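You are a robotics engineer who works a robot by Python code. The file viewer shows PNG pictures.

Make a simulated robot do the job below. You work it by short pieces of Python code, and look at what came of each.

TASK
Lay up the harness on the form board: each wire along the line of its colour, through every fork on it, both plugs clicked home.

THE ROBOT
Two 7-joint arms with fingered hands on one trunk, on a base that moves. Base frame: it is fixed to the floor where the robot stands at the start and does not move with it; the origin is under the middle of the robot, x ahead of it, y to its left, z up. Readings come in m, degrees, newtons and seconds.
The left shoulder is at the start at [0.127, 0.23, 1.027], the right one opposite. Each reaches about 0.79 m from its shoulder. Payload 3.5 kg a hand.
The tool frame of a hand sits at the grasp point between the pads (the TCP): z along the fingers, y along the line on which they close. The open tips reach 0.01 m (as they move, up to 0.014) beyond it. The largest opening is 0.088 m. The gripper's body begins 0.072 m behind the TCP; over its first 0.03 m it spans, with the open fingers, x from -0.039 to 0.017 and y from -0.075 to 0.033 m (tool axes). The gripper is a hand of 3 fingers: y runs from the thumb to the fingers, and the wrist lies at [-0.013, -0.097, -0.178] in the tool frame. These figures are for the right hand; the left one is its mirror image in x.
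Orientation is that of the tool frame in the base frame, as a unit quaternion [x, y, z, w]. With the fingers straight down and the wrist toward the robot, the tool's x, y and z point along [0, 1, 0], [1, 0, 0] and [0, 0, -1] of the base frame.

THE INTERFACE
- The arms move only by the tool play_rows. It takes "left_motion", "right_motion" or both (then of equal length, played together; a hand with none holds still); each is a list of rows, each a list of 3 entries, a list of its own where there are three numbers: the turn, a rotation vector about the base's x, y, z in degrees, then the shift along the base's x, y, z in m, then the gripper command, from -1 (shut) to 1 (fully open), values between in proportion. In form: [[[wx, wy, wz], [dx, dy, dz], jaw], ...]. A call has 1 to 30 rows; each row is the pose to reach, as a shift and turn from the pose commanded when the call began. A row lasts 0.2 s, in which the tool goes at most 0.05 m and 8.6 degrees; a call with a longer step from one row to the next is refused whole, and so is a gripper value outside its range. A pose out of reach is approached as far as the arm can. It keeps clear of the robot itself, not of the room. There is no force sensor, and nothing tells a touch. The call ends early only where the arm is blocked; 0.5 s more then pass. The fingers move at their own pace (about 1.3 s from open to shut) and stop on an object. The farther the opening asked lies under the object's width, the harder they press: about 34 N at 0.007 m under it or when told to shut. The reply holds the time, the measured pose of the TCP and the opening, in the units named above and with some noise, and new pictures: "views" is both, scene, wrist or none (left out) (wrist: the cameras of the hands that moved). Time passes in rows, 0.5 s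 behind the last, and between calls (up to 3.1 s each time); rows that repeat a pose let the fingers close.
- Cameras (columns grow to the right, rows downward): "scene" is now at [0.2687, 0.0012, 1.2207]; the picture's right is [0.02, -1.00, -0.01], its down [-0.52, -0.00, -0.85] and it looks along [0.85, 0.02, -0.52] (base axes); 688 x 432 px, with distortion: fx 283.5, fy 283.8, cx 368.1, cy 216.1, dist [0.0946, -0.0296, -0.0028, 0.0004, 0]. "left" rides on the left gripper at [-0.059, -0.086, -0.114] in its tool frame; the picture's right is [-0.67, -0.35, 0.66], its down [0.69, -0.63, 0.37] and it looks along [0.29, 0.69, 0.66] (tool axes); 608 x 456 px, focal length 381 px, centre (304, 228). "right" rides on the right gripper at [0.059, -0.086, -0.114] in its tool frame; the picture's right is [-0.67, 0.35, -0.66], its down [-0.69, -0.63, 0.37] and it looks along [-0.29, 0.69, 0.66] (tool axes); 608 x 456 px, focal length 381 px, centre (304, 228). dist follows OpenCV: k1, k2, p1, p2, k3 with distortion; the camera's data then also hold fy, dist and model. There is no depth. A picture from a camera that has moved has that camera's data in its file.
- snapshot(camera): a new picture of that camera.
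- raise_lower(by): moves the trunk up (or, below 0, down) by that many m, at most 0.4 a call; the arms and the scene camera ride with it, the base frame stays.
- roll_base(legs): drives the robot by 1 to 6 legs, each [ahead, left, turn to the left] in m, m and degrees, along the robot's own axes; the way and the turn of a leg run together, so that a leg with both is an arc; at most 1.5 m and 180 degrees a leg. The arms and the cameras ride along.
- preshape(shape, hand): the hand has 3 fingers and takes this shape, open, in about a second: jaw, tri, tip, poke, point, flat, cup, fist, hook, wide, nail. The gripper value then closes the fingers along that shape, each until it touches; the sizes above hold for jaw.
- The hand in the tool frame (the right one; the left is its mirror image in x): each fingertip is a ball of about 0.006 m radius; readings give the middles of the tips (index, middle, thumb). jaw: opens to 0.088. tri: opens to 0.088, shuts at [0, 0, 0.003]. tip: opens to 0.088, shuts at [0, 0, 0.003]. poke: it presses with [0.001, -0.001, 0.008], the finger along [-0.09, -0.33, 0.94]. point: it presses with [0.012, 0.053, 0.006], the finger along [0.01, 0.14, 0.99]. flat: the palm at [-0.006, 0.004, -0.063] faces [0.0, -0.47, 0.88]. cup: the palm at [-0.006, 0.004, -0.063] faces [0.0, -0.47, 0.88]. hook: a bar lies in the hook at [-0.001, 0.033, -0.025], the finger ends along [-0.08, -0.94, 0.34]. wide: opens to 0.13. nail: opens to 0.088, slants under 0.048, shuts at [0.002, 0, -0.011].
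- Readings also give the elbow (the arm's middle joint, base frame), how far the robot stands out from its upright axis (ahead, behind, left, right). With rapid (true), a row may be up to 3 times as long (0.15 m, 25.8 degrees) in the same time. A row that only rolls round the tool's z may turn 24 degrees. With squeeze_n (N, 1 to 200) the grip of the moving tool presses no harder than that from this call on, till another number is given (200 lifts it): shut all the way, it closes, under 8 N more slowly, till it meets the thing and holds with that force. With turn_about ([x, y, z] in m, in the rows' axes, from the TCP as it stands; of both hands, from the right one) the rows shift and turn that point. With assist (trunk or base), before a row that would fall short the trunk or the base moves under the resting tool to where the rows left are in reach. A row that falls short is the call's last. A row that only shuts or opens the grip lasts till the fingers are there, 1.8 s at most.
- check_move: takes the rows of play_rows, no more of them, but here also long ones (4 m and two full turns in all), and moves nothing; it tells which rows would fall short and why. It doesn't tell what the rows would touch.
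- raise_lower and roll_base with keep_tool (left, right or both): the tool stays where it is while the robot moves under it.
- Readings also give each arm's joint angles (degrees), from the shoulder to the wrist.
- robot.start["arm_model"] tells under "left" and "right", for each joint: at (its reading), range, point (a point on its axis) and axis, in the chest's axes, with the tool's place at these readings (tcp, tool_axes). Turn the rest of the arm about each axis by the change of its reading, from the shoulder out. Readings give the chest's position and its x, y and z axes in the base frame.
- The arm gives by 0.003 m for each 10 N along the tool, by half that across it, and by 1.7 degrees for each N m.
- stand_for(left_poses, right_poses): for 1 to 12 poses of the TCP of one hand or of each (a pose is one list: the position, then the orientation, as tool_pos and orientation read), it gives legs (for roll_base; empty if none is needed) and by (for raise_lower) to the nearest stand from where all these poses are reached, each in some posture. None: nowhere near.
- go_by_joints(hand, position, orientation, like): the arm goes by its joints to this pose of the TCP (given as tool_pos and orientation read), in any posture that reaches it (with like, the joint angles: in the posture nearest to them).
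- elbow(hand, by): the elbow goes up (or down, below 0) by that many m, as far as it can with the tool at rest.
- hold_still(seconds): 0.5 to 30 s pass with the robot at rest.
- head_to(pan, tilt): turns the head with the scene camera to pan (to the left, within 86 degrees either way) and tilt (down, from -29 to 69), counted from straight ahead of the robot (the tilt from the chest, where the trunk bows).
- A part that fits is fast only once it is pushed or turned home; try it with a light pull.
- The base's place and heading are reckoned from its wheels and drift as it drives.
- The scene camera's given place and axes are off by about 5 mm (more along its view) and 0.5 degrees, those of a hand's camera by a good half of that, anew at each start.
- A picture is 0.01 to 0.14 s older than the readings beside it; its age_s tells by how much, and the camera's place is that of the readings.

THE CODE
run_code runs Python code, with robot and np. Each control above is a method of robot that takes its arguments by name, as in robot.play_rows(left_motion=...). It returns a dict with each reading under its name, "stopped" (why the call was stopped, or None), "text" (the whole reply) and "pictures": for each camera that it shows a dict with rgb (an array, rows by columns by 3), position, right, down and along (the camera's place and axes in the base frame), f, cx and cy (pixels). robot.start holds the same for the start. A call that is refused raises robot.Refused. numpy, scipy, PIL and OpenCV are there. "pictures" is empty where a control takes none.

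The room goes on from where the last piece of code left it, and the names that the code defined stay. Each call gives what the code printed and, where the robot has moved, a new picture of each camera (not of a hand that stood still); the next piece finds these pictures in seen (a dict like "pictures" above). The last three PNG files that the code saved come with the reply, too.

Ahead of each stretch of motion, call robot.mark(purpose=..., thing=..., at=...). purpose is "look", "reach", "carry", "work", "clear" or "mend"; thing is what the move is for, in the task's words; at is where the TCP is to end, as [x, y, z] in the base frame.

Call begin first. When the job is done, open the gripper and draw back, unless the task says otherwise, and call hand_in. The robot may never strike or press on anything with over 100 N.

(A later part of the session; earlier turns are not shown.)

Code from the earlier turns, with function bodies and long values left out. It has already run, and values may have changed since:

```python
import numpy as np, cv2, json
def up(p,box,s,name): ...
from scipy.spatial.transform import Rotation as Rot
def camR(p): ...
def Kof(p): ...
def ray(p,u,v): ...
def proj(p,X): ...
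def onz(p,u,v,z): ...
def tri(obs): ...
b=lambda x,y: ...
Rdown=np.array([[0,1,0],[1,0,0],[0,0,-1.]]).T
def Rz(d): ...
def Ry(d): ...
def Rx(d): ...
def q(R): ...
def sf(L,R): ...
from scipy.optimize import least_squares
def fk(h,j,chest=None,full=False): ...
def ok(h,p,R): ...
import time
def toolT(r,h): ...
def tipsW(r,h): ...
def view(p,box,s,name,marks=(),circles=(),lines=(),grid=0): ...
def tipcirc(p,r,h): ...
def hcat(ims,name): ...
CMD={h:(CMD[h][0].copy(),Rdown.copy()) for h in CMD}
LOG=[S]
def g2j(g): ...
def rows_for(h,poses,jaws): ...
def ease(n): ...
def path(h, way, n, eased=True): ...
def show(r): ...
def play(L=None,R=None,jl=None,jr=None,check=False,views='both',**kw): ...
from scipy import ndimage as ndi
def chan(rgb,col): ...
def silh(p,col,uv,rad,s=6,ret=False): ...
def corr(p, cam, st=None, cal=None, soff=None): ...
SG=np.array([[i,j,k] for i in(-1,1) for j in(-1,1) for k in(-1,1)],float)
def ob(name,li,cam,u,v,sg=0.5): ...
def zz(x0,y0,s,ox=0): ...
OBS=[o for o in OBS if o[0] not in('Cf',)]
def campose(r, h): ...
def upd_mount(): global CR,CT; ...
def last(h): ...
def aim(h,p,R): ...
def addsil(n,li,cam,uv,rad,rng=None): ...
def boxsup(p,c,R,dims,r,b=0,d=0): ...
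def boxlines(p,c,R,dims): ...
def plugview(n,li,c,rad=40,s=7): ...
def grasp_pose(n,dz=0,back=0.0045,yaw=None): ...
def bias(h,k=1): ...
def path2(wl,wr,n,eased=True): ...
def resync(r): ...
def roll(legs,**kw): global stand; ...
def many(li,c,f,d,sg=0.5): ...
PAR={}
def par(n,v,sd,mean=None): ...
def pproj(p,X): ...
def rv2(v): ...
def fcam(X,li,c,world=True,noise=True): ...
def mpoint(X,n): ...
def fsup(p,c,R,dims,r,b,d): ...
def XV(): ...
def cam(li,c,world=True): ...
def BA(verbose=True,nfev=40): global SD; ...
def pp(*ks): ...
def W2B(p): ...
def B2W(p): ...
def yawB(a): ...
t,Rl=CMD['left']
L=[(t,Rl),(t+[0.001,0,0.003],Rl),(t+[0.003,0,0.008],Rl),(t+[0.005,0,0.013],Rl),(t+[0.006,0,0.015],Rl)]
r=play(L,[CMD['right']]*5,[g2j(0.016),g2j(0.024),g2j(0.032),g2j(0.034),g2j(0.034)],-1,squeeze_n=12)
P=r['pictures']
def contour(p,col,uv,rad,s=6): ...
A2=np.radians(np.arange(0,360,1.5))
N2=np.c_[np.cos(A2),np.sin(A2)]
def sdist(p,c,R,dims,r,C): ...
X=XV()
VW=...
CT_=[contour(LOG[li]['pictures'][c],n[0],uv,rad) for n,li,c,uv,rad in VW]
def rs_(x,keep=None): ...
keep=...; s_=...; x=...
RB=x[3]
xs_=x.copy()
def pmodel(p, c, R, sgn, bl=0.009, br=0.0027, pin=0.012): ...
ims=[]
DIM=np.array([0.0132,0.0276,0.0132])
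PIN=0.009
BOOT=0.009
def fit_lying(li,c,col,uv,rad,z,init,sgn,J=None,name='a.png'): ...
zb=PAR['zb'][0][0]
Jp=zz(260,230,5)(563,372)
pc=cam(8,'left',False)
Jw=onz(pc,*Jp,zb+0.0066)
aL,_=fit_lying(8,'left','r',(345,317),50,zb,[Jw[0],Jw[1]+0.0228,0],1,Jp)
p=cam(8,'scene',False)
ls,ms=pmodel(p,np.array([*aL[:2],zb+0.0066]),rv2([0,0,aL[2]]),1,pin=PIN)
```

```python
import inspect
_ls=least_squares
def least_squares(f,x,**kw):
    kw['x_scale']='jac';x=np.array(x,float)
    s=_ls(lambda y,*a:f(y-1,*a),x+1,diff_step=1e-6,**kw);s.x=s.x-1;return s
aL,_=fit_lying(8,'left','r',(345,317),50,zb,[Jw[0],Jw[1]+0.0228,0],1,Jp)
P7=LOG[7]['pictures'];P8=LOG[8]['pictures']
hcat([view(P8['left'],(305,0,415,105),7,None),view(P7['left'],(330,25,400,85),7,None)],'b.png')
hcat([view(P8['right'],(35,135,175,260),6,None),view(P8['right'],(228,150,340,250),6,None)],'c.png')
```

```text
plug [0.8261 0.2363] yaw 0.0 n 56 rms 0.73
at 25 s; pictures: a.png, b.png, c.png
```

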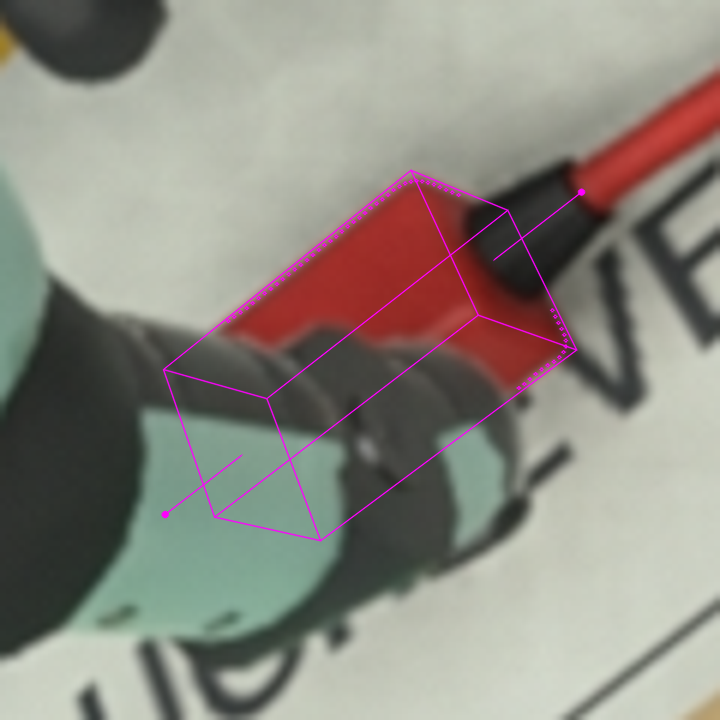

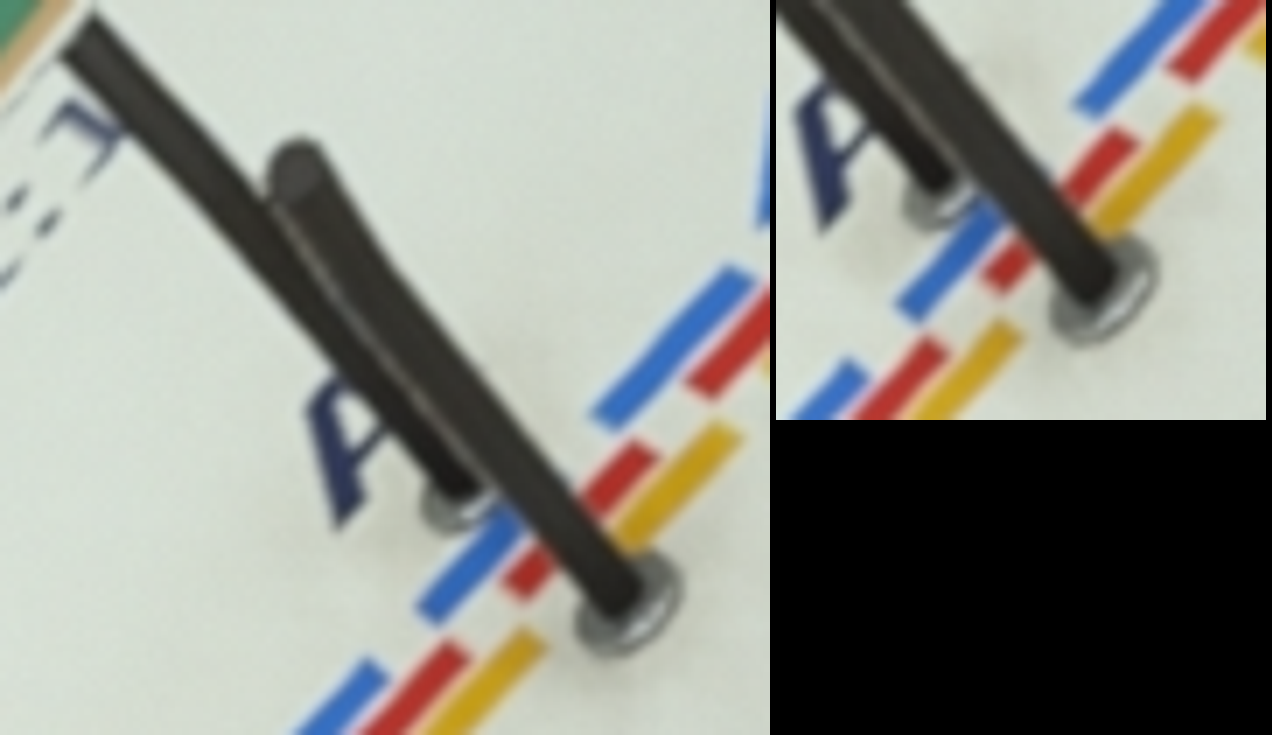

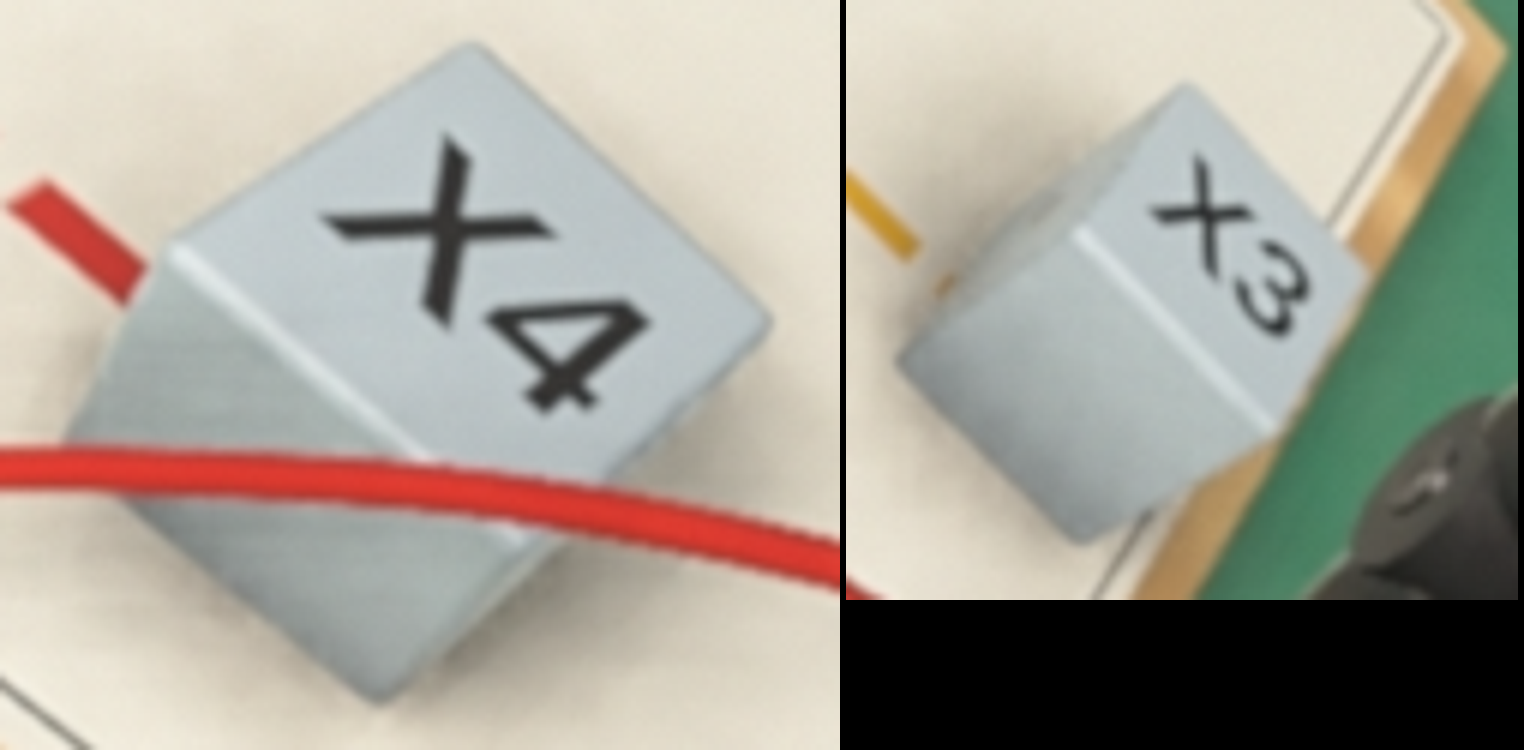

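```python
aL,_=fit_lying(8,'left','r',(345,317),50,zb,[Jw[0],Jw[1]+0.0228,0.04],1,Jp,name=None)
many(8,'left',zz(305,0,7),{'An':(628,603),'Ant':(296,172),'Aft':(78,30)})
many(7,'left',zz(330,25,7,776),{'An':(1103,290)})
many(8,'right',zz(35,135,6),{'X4flt':(472,35),'X4frt':(779,321),'X4nlt':(168,245),'X4nrb':(378,711)},0.7)
many(8,'right',zz(228,150,6,846),{'X3flt':(1186,77),'X3nlt':(1076,230),'X3nrt':(1275,434),'X3nlb':(892,359),'X3nrb':(1082,552)},0.6)
def ortho(li,c,cx,cy,n,mm,X=None,z=None):
    X=X or XV();p=fcam(X,li,c);g=(np.arange(n)-(n-1)/2)*mm*1e-3
    yy,xx=np.meshgrid(cy-g,cx-g);Pw=np.c_[xx.ravel(),yy.ravel(),np.full(n*n,X['zb'][0] if z is None else z)]
    uv,zc=pproj(p,Pw);rgb=LOG[li]['pictures'][c]['rgb']
    okm=(zc>0.02)&(uv[:,0]>1)&(uv[:,1]>1)&(uv[:,0]<rgb.shape[1]-2)&(uv[:,1]<rgb.shape[0]-2)
    im=cv2.remap(rgb,uv[:,0].reshape(n,n).astype(np.float32),uv[:,1].reshape(n,n).astype(np.float32),cv2.INTER_CUBIC)
    return im,okm.reshape(n,n)
def gsd(p,P):
    uv,_=pproj(p,np.array([P,P+[1e-3,0,0],P+[0,1e-3,0]]));Jm=(uv[1:]-uv[0]).T;return np.linalg.inv(Jm)  # mm per px
def occl(p,P,X,m=0.012):
    # is the board point P near the picture of a fork or block?
    d=p[0]-P;ts=np.linspace(0,0.056,15)[:,None]/d[2];Q=P+ts*d
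    for n in 'ABCDE':
        for s in 'nf':
            k='p'+n+s if 'p'+n+s in X else 'p'+n+s+'t'
            if np.linalg.norm(Q[:,:2]-X[k],axis=1).min()<m+0.004: return True
    for b in('H','X2','X3','X4'):
        cs=np.array([mpoint(X,b+s) for s in('nlt','frt','nrt','flt')]);lo,hi=cs.min(0)-m*0.8,cs.max(0)+m*0.8
        if ((Q[:,:2]>lo[:2])&(Q[:,:2]<hi[:2])).all(1)[Q[:,2]<0.882].any(): return True
    return False
def gray(im): 
    g=im.astype(np.float32).min(2);return np.log(g+25)
KF={}
def inboard(P):
    x,y=P[0],P[1];u=(x-0.945)*np.cos(0.058)+y*np.sin(0.058);v=-(x-0.945)*np.sin(0.058)+y*np.cos(0.058)
    return abs(u)<0.135 and -0.44<v<0.33
def handmask(li,c):
    m=np.ones((456,608),np.uint8)
    if c!='scene':
        poly=np.array([[0,205],[100,165],[190,145],[280,185],[335,250],[372,320],[365,375],[270,400],[150,340],[70,456],[0,456]])
        if c=='right': poly[:,0]=607-poly[:,0]
        cv2.fillPoly(m,[poly],0)
    return m
def newfeat(li,c,maxn=25,sep=0.018):
    X=XV();p=fcam(X,li,c);rgb=LOG[li]['pictures'][c]['rgb'];g=cv2.GaussianBlur(gray(rgb),(0,0),1.5)
    m=handmask(li,c)[:rgb.shape[0],:] if c!='scene' else None
    cs=cv2.goodFeaturesToTrack(g,300,0.01,8,mask=m,blockSize=9);n=0;pc=cam(li,c)
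    for u,v in cs[:,0]:
        if min(u,v,rgb.shape[1]-u,rgb.shape[0]-v)<18: continue
        o,d=ray(pc,u,v)
        if d[2]>-0.3: continue
        P=onz(pc,u,v,X['zb'][0])
        if not inboard(P) or occl(p,P,X) or any(np.linalg.norm(P[:2]-PAR['p'+k][0])<sep for k in KF): continue
        if np.linalg.norm(gsd(p,P),2)>(2.2 if c!='scene' else 3): continue
        k='k%d'%len(KF);KF[k]=(li,c,float(u),float(v));par('p'+k,P[:2],0.05);n+=1
        if n>=maxn: break
    return n
def match(li,c,srch=3,thr=0.88):
    X=XV();p=fcam(X,li,c);n=0;have={o[0] for o in OBS if o[1:3]==(li,c)};hm=handmask(li,c);errs=[]
    for k,(l0,c0,u0,v0) in KF.items():
        if (l0,c0)==(li,c) or k in have: continue
        P=onz(cam(l0,c0),u0,v0,X['zb'][0]);uv,z=pproj(p,P);u,v=uv[0];H_,W_=LOG[li]['pictures'][c]['rgb'].shape[:2]
        if z[0]<0.03 or not(8<u<W_-8 and 8<v<H_-8) or (c!='scene' and not hm[int(v),int(u)]) or occl(p,P,X,0.008): continue
        J0,J1=gsd(fcam(X,l0,c0),P),gsd(p,P);g0,g1=np.linalg.norm(J0,2),np.linalg.norm(J1,2)
        if g1>3.2: continue
        gm=max(g0,g1);mm=gm/3;half=int(max(8,5*gm)/mm);sr=int(srch/mm)+2
        T,o0=ortho(l0,c0,P[0],P[1],2*half+1,mm,X);I,o1=ortho(li,c,P[0],P[1],2*(half+sr)+1,mm,X)
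        if o0.mean()<0.999 or o1[sr:-sr,sr:-sr].mean()<0.999: continue
        def bl(im,Jo):
            Cv=0.45*(Jo@Jo.T)/mm**2;return cv2.GaussianBlur(gray(im),(0,0),np.sqrt(Cv[1,1])+1e-3,sigmaY=np.sqrt(Cv[0,0])+1e-3)
        Rm=cv2.matchTemplate(bl(I,J0),bl(T,J1),cv2.TM_CCOEFF_NORMED);iy,ix=np.unravel_index(Rm.argmax(),Rm.shape)
        if Rm.max()<thr or min(iy,ix)<1 or max(iy,ix)>2*sr-1: continue
        q_=Rm[iy-1:iy+2,ix-1:ix+2].astype(float);gr=np.array([q_[2,1]-q_[0,1],q_[1,2]-q_[1,0]])/2
        xy=(q_[2,2]+q_[0,0]-q_[0,2]-q_[2,0])/4;Hs=np.array([[q_[2,1]+q_[0,1]-2*q_[1,1],xy],[xy,q_[1,2]+q_[1,0]-2*q_[1,1]]]);ev=np.linalg.eigvalsh(-Hs)
        if ev[0]<0.04*ev[1] or ev[0]<=0: continue
        o=np.array([iy,ix])-np.linalg.solve(Hs,gr)-sr;Q=P-[o[0]*mm*1e-3,o[1]*mm*1e-3,0]
        if not any(ob_[0]==k and ob_[1:3]==(l0,c0) for ob_ in OBS): ob(k,l0,c0,u0,v0,0.25)
        ob(k,li,c,*pproj(p,Q)[0][0],sg=0.3*max(1,(g0/g1)**0.5)*(1.2 if c=='scene' else 1));n+=1;errs.append((Q-P)[:2]*1000)
    print('match',li,c,n,np.round(np.median(errs,0),1) if errs else '',np.round(np.std(errs,0),1) if errs else '')
def copyscene(l0,li,thr=0.9):
    # carry the hand-picked points over to a like picture
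    g0=gray(LOG[l0]['pictures']['scene']['rgb']);g1=gray(LOG[li]['pictures']['scene']['rgb']);X=XV();n=0
    for o in [o for o in OBS if o[1:3]==(l0,'scene') and o[0][0]!='k']:
        M=mpoint(X,o[0]);d=pproj(fcam(X,li,'scene'),M)[0][0]-pproj(fcam(X,l0,'scene'),M)[0][0];u,v=o[3]+d[0],o[4]+d[1]
        if not(10<u<678 and 10<v<422): continue
        def pt(g,u,v,h):
            a=np.arange(-h*4,h*4+1,dtype=np.float32)/4;xx,yy=np.meshgrid(a+np.float32(u),a+np.float32(v));return cv2.remap(g,xx,yy,cv2.INTER_CUBIC)
        Rm=cv2.matchTemplate(pt(g1,u,v,8),pt(g0,o[3],o[4],5),cv2.TM_CCOEFF_NORMED);iy,ix=np.unravel_index(Rm.argmax(),Rm.shape)
        if Rm.max()<thr or min(iy,ix)<1 or max(iy,ix)>23: continue
        sx=(Rm[iy,ix-1]-Rm[iy,ix+1])/2/(Rm[iy,ix-1]+Rm[iy,ix+1]-2*Rm[iy,ix]);sy=(Rm[iy-1,ix]-Rm[iy+1,ix])/2/(Rm[iy-1,ix]+Rm[iy+1,ix]-2*Rm[iy,ix])
        ob(o[0],li,'scene',u+(ix+sx-12)/4,v+(iy+sy-12)/4,o[5]*1.5);n+=1
    print('copied',n)
for v in((6,'left'),(5,'left'),(8,'left'),(6,'right'),(8,'right'),(5,'right'),(1,'right'),(0,'left')): print(v,newfeat(*v,maxn=14))
for v in((6,'left'),(5,'left'),(7,'left'),(8,'left'),(6,'right'),(8,'right'),(5,'right'),(1,'right'),(2,'right'),(0,'left'),(0,'right'),(6,'scene'),(8,'scene')): match(*v)
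copyscene(6,8)
t0=time.time();BA();print(time.time()-t0)
pp('calscene','calleft','calright','st1','zt','zb','ztop','plug','yaw','hz','bz','hold','head','H','X2','X3','X4')
for k in PAR:
    if k[0]=='v': print(k,np.round(PAR[k][0]*1000,1))
```

```text
plug [0.8259 0.2364] yaw 2.4 n 53 rms 1.12
(6, 'left') 14
(5, 'left') 14
(8, 'left') 7
(6, 'right') 4
(8, 'right') 5
(5, 'right') 8
(1, 'right') 3
(0, 'left') 0
match 6 left 0  
match 5 left 14 [-0.9 -0.2] [0.4 0.4]
match 7 left 14 [-0.5 -0.1] [0.7 0.4]
match 8 left 10 [ 0.8 -0.6] [0.4 0.1]
match 6 right 0  
match 8 right 4 [-0.1 -1.2] [0.1 0. ]
match 5 right 9 [-0.7  0.9] [0.6 0.6]
match 1 right 9 [-1.2  0.5] [0.3 0.7]
match 2 right 6 [-1.1  0.4] [0.5 0.2]
match 0 left 15 [0.8 0.7] [0.5 0.4]
match 0 right 15 [-1.4  0.4] [0.6 0.6]
match 6 scene 44 [-0.3 -0. ] [0.5 0.6]
match 8 scene 33 [-0.3 -0.4] [0.6 0.6]
copied 41
cost 194.3 n 1876 it 11
[(('k41', 8, 'scene'), 2.8), (('sil', 'rL', 0, 'scene'), 2.6), (('sil', 'rL', 1, 'left'), 2.3), (('sil', 'rR', 2, 'right'), 3.3), (('sil', 'rL', 2, 'left'), 3.3), (('prior', 'calright'), 2.2)]
8.590612173080444
calscene [-0.0027 -0.0026 -0.0003 -0.0037 -0.0018 -0.0046] sd [0.0007 0.0006 0.0007 0.0012 0.0011 0.0008]
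calleft [ 0.0005 -0.0003 -0.0065 -0.0014  0.0013  0.002 ] sd [0.0005 0.0005 0.0009 0.0012 0.0012 0.001 ]
calright [ 0.004  -0.0001  0.0005  0.003   0.0007  0.0031] sd [0.0005 0.0005 0.001  0.0013 0.0011 0.001 ]
st1 [-0.0021 -0.0043  0.0038] sd [0.0006 0.001  0.001 ]
zt [0.8231] sd [0.0008]
zb [0.836] sd [0.0008]
ztop [0.8898] sd [0.0008]
plug [0.0136 0.0273 0.0124 0.0016] sd [0.0004 0.0003 0.0004 0.0003]
yaw [0.0574] sd [0.0034]
hz [0.8608] sd [0.0008]
bz [0.8808] sd [0.0008]
hold [0.0193 0.039 ] sd [0.0001 0.0002]
head [0.0379 0.0794 0.0441] sd [0.0002 0.0003 0.0003]
H [0.9359 0.2988 0.0015] sd [0.0011 0.0007 0.0032]
X2 [ 1.0765 -0.2146  0.0008] sd [0.0013 0.0007 0.0036]
X3 [ 0.9774 -0.4112 -0.0012] sd [0.0013 0.0007 0.0035]
X4 [ 0.8673 -0.3274 -0.0011] sd [0.0011 0.0006 0.0035]
v0left [ 0.2  0.2 -0.4  0.2 -0.9  0.2]
v0right [ 0.4  0.4 -0.1  0.  -1.3  0.2]
v0scene [-0.1 -0.   0.  -0.1 -0.1  0.8]
v1left [-0.5 -1.1 -0.6 -0.8  0.3  0.4]
v1right [-0.  -0.3  0.1  0.5 -0.1 -0.4]
v1scene [-0.   0.   0.1 -0.1  0.   0.7]
v2left [ 0.2  0.2  0.6  0.3 -0.  -0.4]
v2right [0.2 0.  0.8 0.8 0.6 0.1]
v2scene [ 0.1  0.1 -0.1  0.4 -0.3 -0. ]
v5left [-0.4  0.1  0.2  0.6  1.  -0.6]
v5right [-0.2  0.  -0.7 -0.6  0.3  0.3]
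v6left [ 0.6 -0.2  0.1 -0.5 -1.2 -0.1]
v6right [-0.1 -0.1  0.1 -0.1  0.2  0. ]
v6scene [ 0.1 -0.1 -0.  -0.2  0.2 -0.8]
v7left [ 0.2 -0.1 -0.3 -0.7  0.7  0.3]
v8left [ 0.1  0.3  0.2  0.5 -0.   0.4]
v8right [-0.4 -0.3 -0.  -0.4  0.4  0.1]
v8scene [-0.  -0.1 -0.  -0.3  0.1 -0.9]
at 25 s; pictures: none, as the robot has not moved
```

```python
from scipy.spatial import ConvexHull
def hulld(uv,rr,C):
    hv=ConvexHull(uv).vertices;A=uv[hv];B=np.roll(A,-1,0);ra=rr[hv];rb=np.roll(ra,-1);E=B-A;Ln=np.linalg.norm(E,axis=1);N=np.c_[E[:,1],-E[:,0]]/Ln[:,None]
    D=C[:,None,:2]-A[None];t=np.clip((D*E).sum(2)/Ln**2,0,1);V=D-t[...,None]*E;dist=np.linalg.norm(V,axis=2);k=dist.argmin(1);i=np.arange(len(C))
    inside=((D*N).sum(2)<0).all(1);sd=np.where(inside,-1,1)*dist[i,k];nn=np.where(inside[:,None],N[k],V[i,k]/(dist[i,k][:,None]+1e-9))
    return sd-(ra[k]*(1-t[i,k])+rb[k]*t[i,k]),(nn*C[:,2:]).sum(1)
def sdist(p,c,R,dims,r,C):
    uv,z=pproj(p,c+(SG*(np.array(dims)/2-r))@R.T);return hulld(uv,p[2][0]*r/z,C)
X=XV();x=xs_.copy()
for th in(2,1.2,0.8):
    keep=[(d>-th)&(al>0.93) for d,al in rs_(x)];s_=least_squares(rs_,x,args=(keep,),loss='soft_l1',f_scale=0.3);x=s_.x
print(x[:4],np.std(s_.fun),np.degrees(x[6::3]))
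DIM=x[:3].copy();RB=x[3];zb=PAR['zb'][0][0]
for y0 in(0,0.04): aL,_=fit_lying(8,'left','r',(345,317),50,zb,[Jw[0],Jw[1]+0.0228,y0],1,None)
```

```text
[0.0145 0.0286 0.0139 0.0026] 0.2403166226222082 [3.4381 3.7698 3.4536 3.9708 3.0756 3.3676 3.5381 3.7003 4.4101 2.3481]
plug [0.8252 0.2361] yaw 0.2 n 56 rms 0.17
plug [0.8252 0.2361] yaw 0.2 n 56 rms 0.17
at 25 s; pictures: a.png
```

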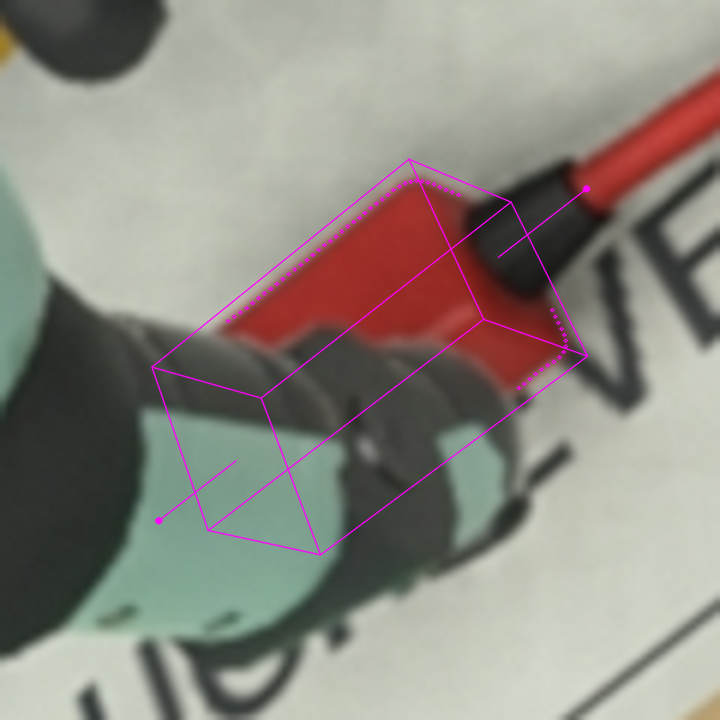

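```python
DIM=np.array([0.0138,0.028,0.0136]);RB=0.0018
aL,_=fit_lying(8,'left','r',(345,317),50,zb,aL,1,None,name=None)
def truepose(li,h):
    # tool pose in the present base frame, from the camera's fitted pose
    X=XV();pos,Rn,_=fcam(X,li,h,False);p0,R0,_=fcam(X,li,h,False,False);t,R=campose(LOG[li],h)
    dR=Rn.T@R0;return pos+dR@(t-p0),dR@R
def est(h):
    li=max(i for i,r in enumerate(LOG) if h in r['pictures']);t,R=truepose(li,h)
    if f'v{li}{h}' in PAR: return t,R
    t2,R2=toolT(LOG[li],h);return (t+t2)/2,Rot.from_matrix([R,R2]).mean().as_matrix()
def bias(h):
    t,R=est(h);return t-CMD[h][0],R@CMD[h][1].T
def gpose(a,z,sgn,dz=0,back=0.0035):
    Z=rv2([0,0,a[2]]);return np.array([a[0],a[1],z+0.0095+dz])-sgn*back*Z[:,1],Z@Ry(-2)@Rdown
g=gpose(aL,zb,1);print(g[0],est('left')[0],bias('left')[0])
g=aim('left',*g)
robot.mark(purpose='mend',thing='left plug of the red wire, new grip',at=[float(x) for x in g[0]])
L=path('left',[(g[0]+[0,-0.001,0.014],g[1]),g],5)
r=play(L+[g],None,[g2j(0.03)]*5+[-1],squeeze_n=10)
print(r['left_fingertips'],campose(r,'left')[0])
li=len(LOG)-1;pc=cam(li,'left',False);ls,ms=pmodel(pc,np.array([*aL[:2],zb+DIM[2]/2]),rv2([0,0,aL[2]]),1,pin=PIN)
view(pc,(260,230,400,370),7,'a.png',lines=ls,marks=ms);
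```

```text
plug [0.8254 0.2361] yaw -0.0 n 56 rms 0.1
[0.8254 0.2326 0.8455] [0.8276 0.2228 0.8705] [-0.0052  0.0019  0.0014]
t 27.7 stopped None base [0.3221, 0.0008, 0.0] chest [0.3941, 0.0009, 1.0076]
left [0.8236 0.2315 0.8454] err mm [-6.9  0.8  1.3] rot [-0.19  0.23 -0.02] gap 0.0088 elbow [0.5914, 0.4971, 1.079] j [100.3, 91.6, -79.6, 138.3, 79.9, -80.2, 104.1]
right [ 0.8266 -0.4333  0.9707] err mm [-5.4 -0.2  2.7] rot [ 0.08 -0.02 -0.  ] gap 0.0 elbow [0.4419, -0.5, 1.1492] j [60.0, 124.3, -36.4, 110.3, 126.9, -59.6, 30.9]
LOG 9
[[-0.0049, 0.0088, 0.0027], [0.0095, 0.0082, 0.0051], [0.0, -0.0139, 0.0039]] [0.824  0.2317 0.8477]
at 28 s; pictures: scene, left, a.png
```

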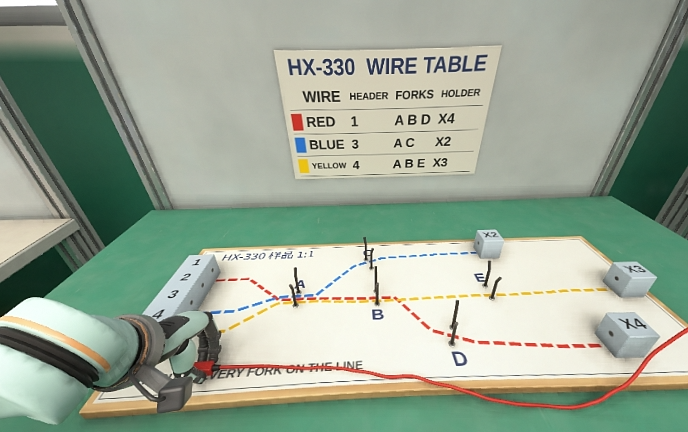

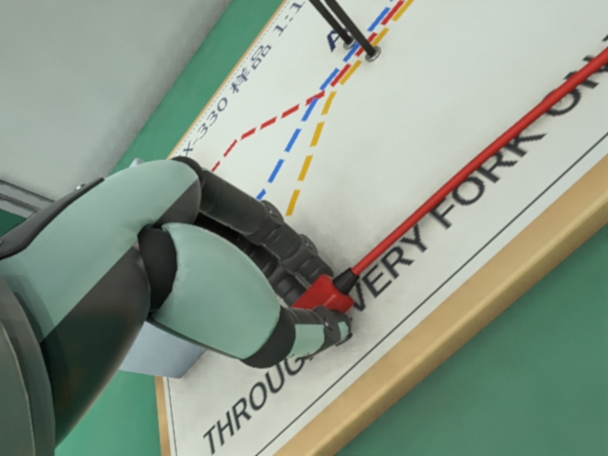

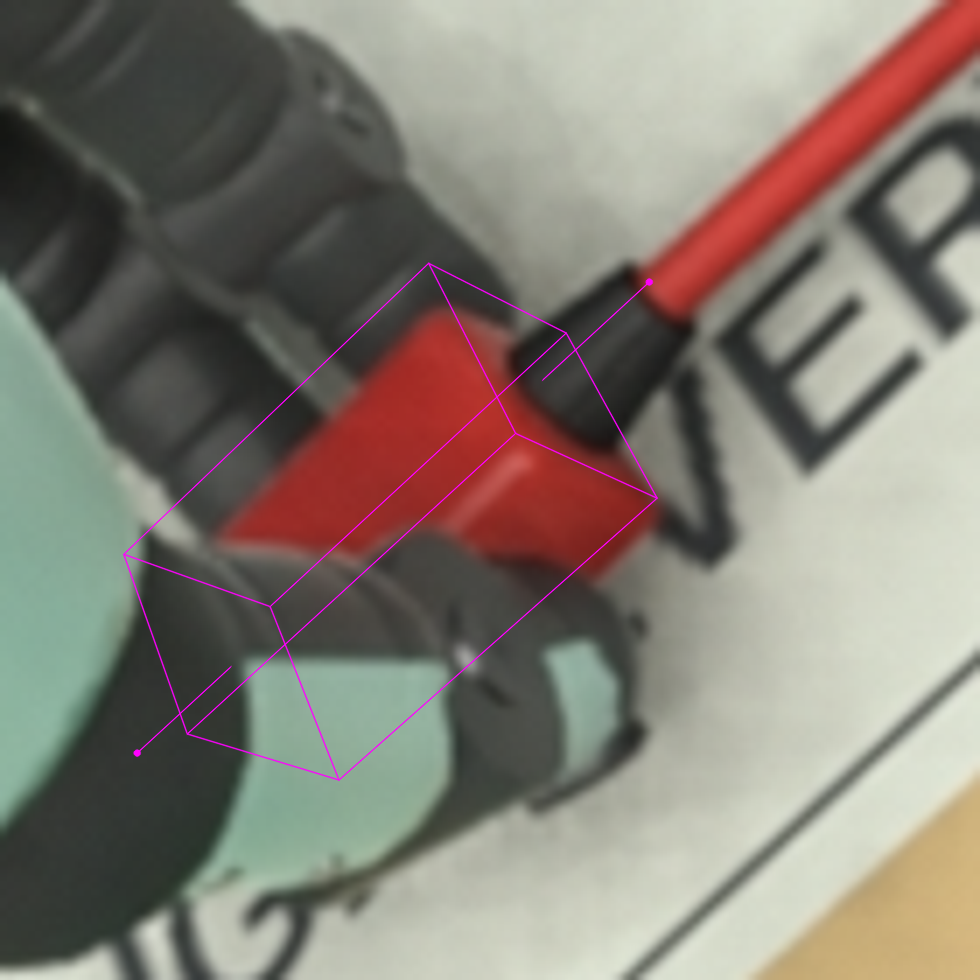

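```python
from scipy.optimize import minimize
def rod(p0,p1,Sl,ell,floor=0.838,th0=0,th1=0,N=36):
    # plane rod from p0 to p1 (horizontal s, z), clamped; returns points
    ds=Sl/N;d=np.array(p1)-p0;ch=np.linalg.norm(d);a=np.arctan2(d[1],d[0]);amp=np.sqrt(max(6*(1-ch/Sl),1e-4))
    th=a+amp*np.linspace(-1,1,N)
    def pts(th): return np.vstack([p0,p0+np.cumsum(np.c_[np.cos(th),np.sin(th)],0)*ds])
    def E(th):
        P=pts(th);dt=np.diff(np.r_[th0,th,th1]);wt=np.r_[2,np.ones(N-1),2];pen=np.minimum(P[1:,1]-floor,0)
        e=0.5*ell**3*(wt*dt*dt).sum()/ds+ds*P[1:,1].sum()+ds*2000*(pen**2).sum()
        gz=ds+ds*4000*pen;g=ell**3*((wt*dt)[:-1]-(wt*dt)[1:])/ds+np.cumsum(gz[::-1])[::-1]*np.cos(th)*ds
        return e*1e3,g*1e3
    con={'type':'eq','fun':lambda th:(pts(th)[-1]-p1)*10,'jac':lambda th:np.array([-np.sin(th),np.cos(th)])*ds*10}
    return pts(minimize(E,th,jac=True,constraints=[con],method='SLSQP',options={'maxiter':400,'ftol':1e-9}).x)
p=cam(6,'scene',False);ch=chan(p['rgb'],'r');tl,tr=toolT(LOG[6],'left')[0],toolT(LOG[6],'right')[0]
A_=tl+[0.012,-0.016,-0.003];B_=tr+[-0.001,0.018,-0.003];e_=(B_-A_)*[1,1,0];Dh=np.linalg.norm(e_);e_/=Dh;nrm=np.cross(e_,[0,0,1]);W_=[]
for u in range(200,660,12):
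    vv=np.arange(170,252);w=np.clip(ch[170:252,u]-70,0,None)
    if w.sum()>0:
        o,d=ray(p,u,(w*vv).sum()/w.sum());Q=o+d*((A_-o)@nrm)/(d@nrm);W_.append([(Q-A_)@e_,Q[2]])
W_=np.array(W_)
for ell in(0.02,0.03,0.04,0.055,0.07):
    best=min((np.std(np.interp(W_[:,0],*rod(np.array([0,A_[2]]),[Dh,B_[2]],Sl,ell).T)-W_[:,1],ddof=0)**2+np.mean(np.interp(W_[:,0],*rod(np.array([0,A_[2]]),[Dh,B_[2]],Sl,ell).T)-W_[:,1])**2,Sl) for Sl in np.arange(0.675,0.705,0.004))
    print(ell,np.sqrt(best[0]),best[1])
print(Dh,W_[::3].T)
match(9,'left');match(9,'scene');BA();print(truepose(9,'left')[0])
aL,_=fit_lying(9,'left','r',(322,295),50,zb,aL+[-0.0015,0,0.02],1,None)
```

```text
0.02 0.00795550632954057 0.6910000000000001
0.03 0.007788950315191016 0.6910000000000001
0.04 0.007629677690777225 0.6910000000000001
0.055 0.007700333155658396 0.6910000000000001
0.07 0.008329218149474404 0.6910000000000001
0.637884785835185 [[0.0064 0.0498 0.0974 0.1499 0.2063 0.2656 0.3252 0.3824 0.4367 0.4863 0.5301 0.5717 0.6116]
 [1.0345 1.0095 0.9831 0.9598 0.9398 0.9307 0.9287 0.941  0.9543 0.9741 0.9997 1.02   1.0369]]
match 9 left 13 [1.5 0.1] [0.8 0.4]
match 9 scene 33 [-0.2 -0.2] [0.4 0.3]
cost 200.1 n 1980 it 3
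[(('k41', 8, 'scene'), 2.7), (('sil', 'rL', 0, 'scene'), 2.6), (('sil', 'rL', 1, 'left'), 2.3), (('sil', 'rR', 2, 'right'), 3.3), (('sil', 'rL', 2, 'left'), 3.3), (('prior', 'calright'), 2.2), (('prior', 'v1left'), 2.3), (('prior', 'v9left'), 2.3)]
[0.8246 0.2319 0.8467]
plug [0.8222 0.2359] yaw 3.7 n 63 rms 0.14
at 28 s; pictures: a.png
```

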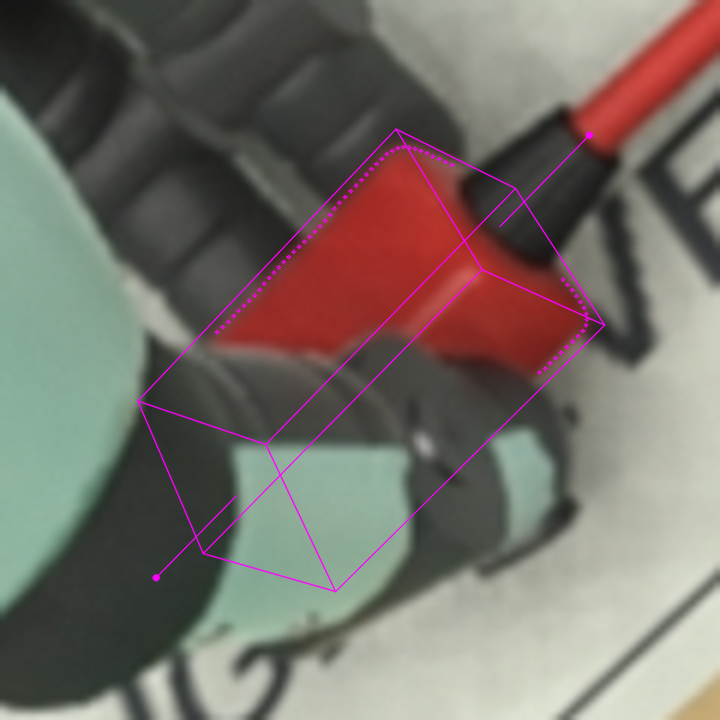

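```python
def inhand_from_lying(li,h,a,z):
    t,R=truepose(li,h);return R.T@(np.array([a[0],a[1],z+DIM[2]/2])-t),R.T@rv2([0,0,a[2]])
IH={'left':inhand_from_lying(9,'left',aL,zb)};print(IH)
def prof(yl,zl,yr,zr,Sl=0.693,at=(0.139,-0.002,-0.12,-0.2)):
    P=rod(np.array([0,zl-0.004]),[yl-yr-0.038,zr-0.004],Sl,0.04);y=yl-0.019-P[:,0]
    print((yl,zl,yr,zr),'min z %.3f at y %.3f'%(P[:,1].min(),y[P[:,1].argmin()]),'z at A,B,D,E',np.round([np.interp(-a,-y,P[:,1]) for a in at],3))
for s in[(0.245,0.97,-0.38,1.12),(0.245,0.97,-0.40,1.12),(0.25,0.98,-0.36,1.16),(0.25,0.95,-0.36,1.2),(0.255,0.92,-0.32,1.18),(0.255,0.92,-0.28,1.18),(0.26,0.89,-0.28,1.18),(0.262,0.865,-0.28,1.18),(0.262,0.865,-0.25,1.18),(0.262,0.865,-0.30,1.16),(0.262,0.865,-0.24,1.2)]: prof(*s)
```

```text
{'left': (array([ 0.0039, -0.0025,  0.0038]), array([[ 0.0639,  0.998 , -0.0018],
       [ 0.9974, -0.064 ,  0.0321],
       [ 0.0321, -0.0038, -0.9993]]))}
(0.245, 0.97, -0.38, 1.12) min z 0.881 at y -0.005 z at A,B,D,E [0.916 0.881 0.905 0.95 ]
(0.245, 0.97, -0.4, 1.12) min z 0.897 at y 0.008 z at A,B,D,E [0.925 0.897 0.918 0.956]
(0.25, 0.98, -0.36, 1.16) min z 0.896 at y 0.018 z at A,B,D,E [0.925 0.897 0.932 0.989]
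(0.25, 0.95, -0.36, 1.2) min z 0.905 at y 0.064 z at A,B,D,E [0.915 0.912 0.961 1.025]
(0.255, 0.92, -0.32, 1.18) min z 0.858 at y 0.055 z at A,B,D,E [0.871 0.866 0.931 1.018]
(0.255, 0.92, -0.28, 1.18) min z 0.838 at y 0.064 z at A,B,D,E [0.855 0.845 0.927 1.054]
(0.26, 0.89, -0.28, 1.18) min z 0.838 at y 0.058 z at A,B,D,E [0.843 0.842 0.916 1.046]
(0.262, 0.865, -0.28, 1.18) min z 0.838 at y 0.034 z at A,B,D,E [0.838 0.84  0.908 1.04 ]
(0.262, 0.865, -0.25, 1.18) min z 0.838 at y -0.004 z at A,B,D,E [0.838 0.838 0.891 1.094]
(0.262, 0.865, -0.3, 1.16) min z 0.838 at y 0.034 z at A,B,D,E [0.838 0.838 0.891 0.995]
(0.262, 0.865, -0.24, 1.2) min z 0.838 at y 0.131 z at A,B,D,E [0.838 0.838 0.924 1.156]
at 28 s; pictures: none, as the robot has not moved
```

```python
def fork(n):
    X=XV();return (X['p'+n+'nt']+X['p'+n+'ft'])/2 if 'p'+n+'nt' in X else None
print([ (n,fork(n)) for n in 'ABCDE'])
def tgt(h,pw): return W2B(pw)-bias(h)[0]
L,R=path2([(tgt('left',[0.823,0.24,0.965]),None),(tgt('left',[0.944,0.25,0.985]),None)],[(tgt('right',[0.826,-0.405,1.145]),None),(tgt('right',[0.946,-0.385,1.17]),None)],18)
print(np.round([np.linalg.norm(l[0]-r_[0]) for l,r_ in zip(L,R)],3))
c=play(L,R,check=True)
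def grips(r,name='a.png'):
    P=r['pictures'];ims=[]
    if 'left' in P: ims.append(view(P['left'],(260,230,400,370),5,None))
    if 'right' in P: ims.append(view(P['right'],(208,230,348,370),5,None))
    hcat(ims,name)
    for h in('left','right'): print(r[h+'_fingertips'])
if 'every row is in reach' in c['text']:
    robot.mark(purpose='carry',thing='red wire into forks A and B',at=[0.995,0.265,0.865])
    r=play(L,R);grips(r)
```

```text
[('A', array([0.9438, 0.1385])), ('B', array([ 0.9473, -0.0014])), ('C', array([1.0357, 0.0137])), ('D', array([ 0.8738, -0.1156])), ('E', array([ 0.9641, -0.2006]))]
[0.675 0.675 0.674 0.674 0.673 0.673 0.672 0.671 0.67  0.669 0.668 0.666 0.665 0.664 0.663 0.662 0.661 0.661]
every row is in reach
left fingertips at the last pose, as now bent (base frame): [[0.957, 0.246, 0.981], [0.956, 0.261, 0.98], [0.934, 0.251, 0.98]]
right fingertips at the last pose, as now bent (base frame): [[0.938, -0.38, 1.173], [0.965, -0.393, 1.162], [0.949, -0.388, 1.172]]
t 31.8 stopped None base [0.322, 0.0008, 0.0] chest [0.3965, 0.0006, 1.0055]
left [0.9482 0.2511 0.9828] err mm [-4.9  1.6  0.4] rot [-0.19  0.23 -0.02] gap 0.0078 elbow [0.6337, 0.4588, 1.1082] j [115.2, 81.5, -73.7, 102.6, 105.4, -87.5, 76.9]
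right [ 0.9468 -0.3835  1.1711] err mm [-4.7  0.9  2.8] rot [-0.09  0.14  0.08] gap 0.0 elbow [0.6692, -0.4106, 1.1249] j [116.5, 67.8, -28.5, 57.4, 117.8, -138.6, 58.6]
LOG 10
[[-0.0049, 0.0088, 0.0027], [0.0095, 0.0082, 0.0051], [0.0011, -0.0133, 0.0022]]
[[0.0039, -0.0069, -0.001], [-0.0113, 0.0183, 0.0089], [-0.0051, 0.0016, -0.0006]]
at 32 s; pictures: scene, right, left, a.png
```

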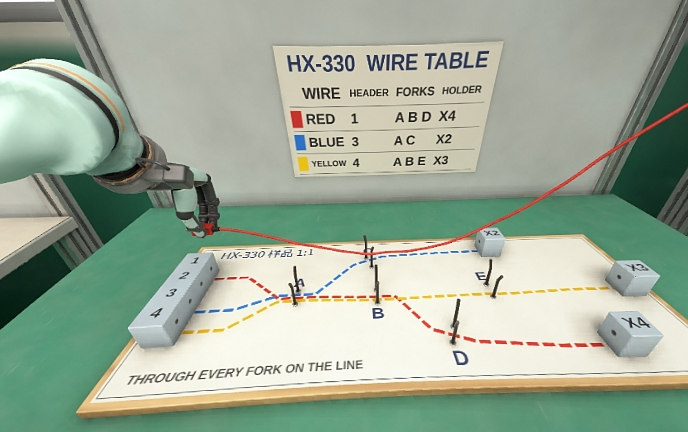

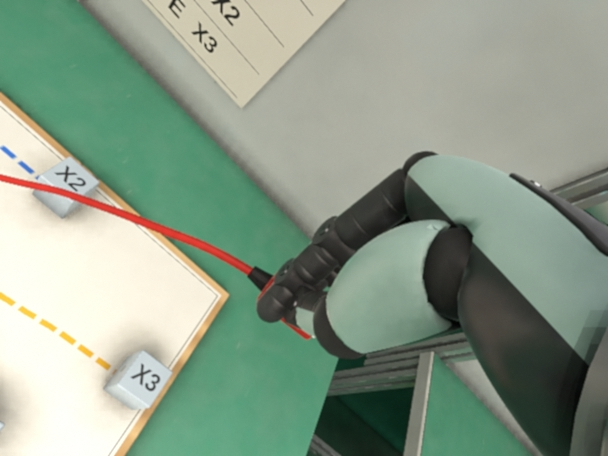

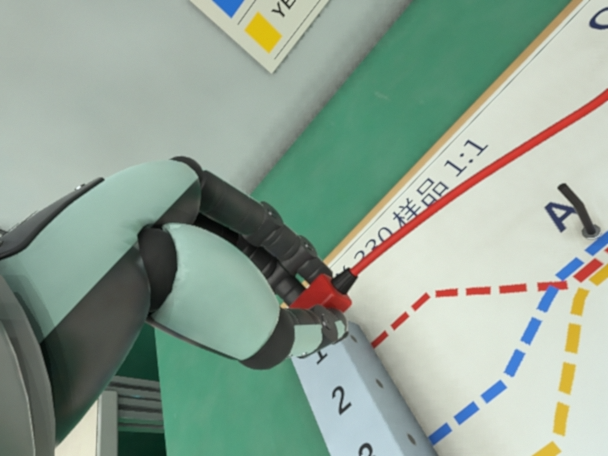

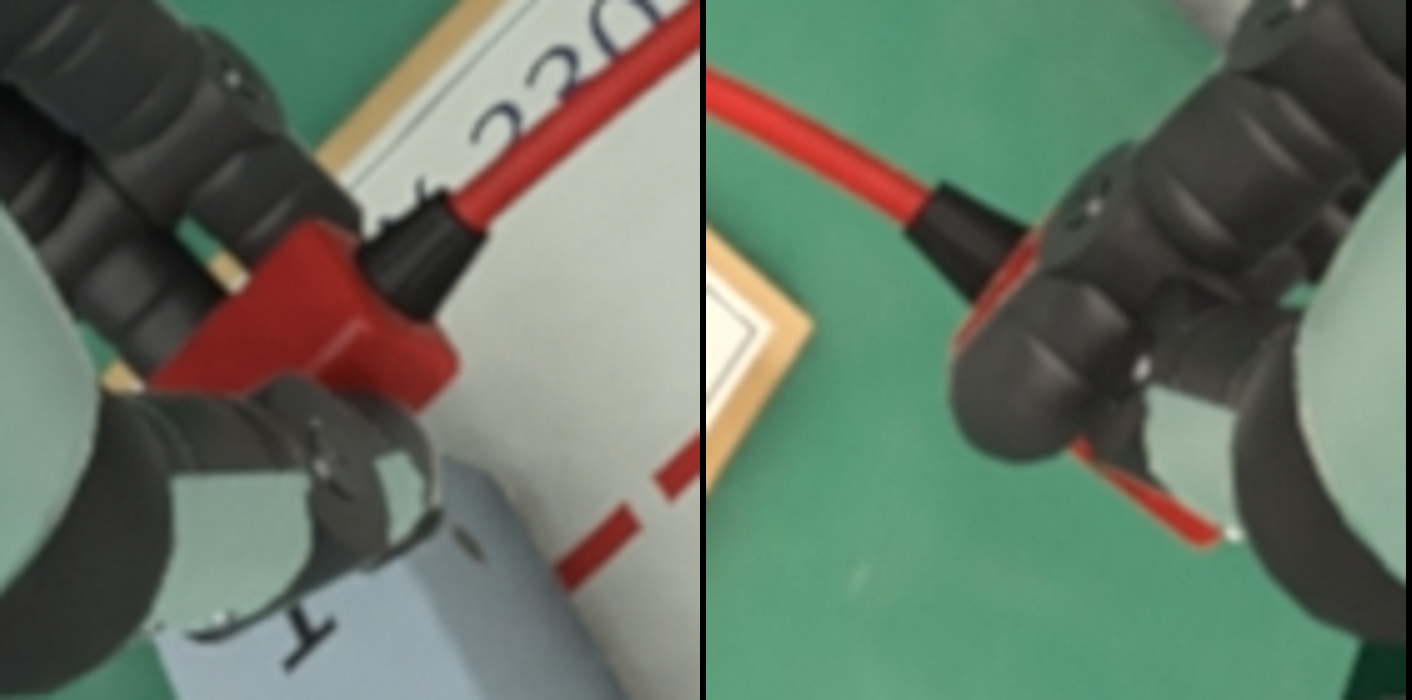

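```python
P10=LOG[10]['pictures']
match(10,'left');match(10,'right');match(10,'scene');copyscene(6,10)
hcat([view(P10['left'],(335,315,435,456),6,None),view(P10['scene'],(170,195,240,255),12,None)],'a.png')
def wirepix(p,col,us,v0,v1,th=70):
    ch=chan(p['rgb'],col);out=[]
    for u in us:
        w=np.clip(ch[v0:v1,u]-th,0,None)
        if w.sum()>0: out.append((u,(w*np.arange(v0,v1)).sum()/w.sum()))
    return out
p=cam(10,'scene');pl_=cam(10,'left')
for u,v in wirepix(p,'r',range(230,480,25),215,262):
    o,d=ray(p,u,v);Q=o+d*(0.945-o[0])/d[0];print(Q,proj(pl_,Q))
view(pl_,(340,60,608,290),4,'b.png',marks=[proj(pl_,(lambda o,d:o+d*(0.945-o[0])/d[0])(*ray(p,u,v))) for u,v in wirepix(p,'r',range(225,330,10),215,262)]);
```

```text
match 10 left 15 [-0.5 -0.1] [0.1 0.1]
match 10 right 5 [-1.5 -0. ] [0.2 0.1]
match 10 scene 43 [-0.3 -0.1] [0.2 0.3]
copied 45
[0.945  0.2163 0.9791] [382.0498 247.4389]
[0.945  0.1815 0.9718] [458.9436 193.6411]
[0.945  0.1461 0.9617] [545.1434 138.5615]
[0.945  0.1096 0.9509] [639.2995  79.1322]
[0.945  0.0715 0.9431] [743.3546   6.5932]
[0.945  0.0326 0.9361] [860.7635 -77.5323]
[ 0.945  -0.0068  0.9363] [1005.0986 -197.9509]
[ 0.945  -0.0458  0.9394] [1188.6309 -358.6454]
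[ 0.945  -0.0835  0.9482] [1450.5707 -605.2433]
[ 0.945  -0.1193  0.9617] [ 1871.4592 -1019.674 ]
at 32 s; pictures: a.png, b.png
```

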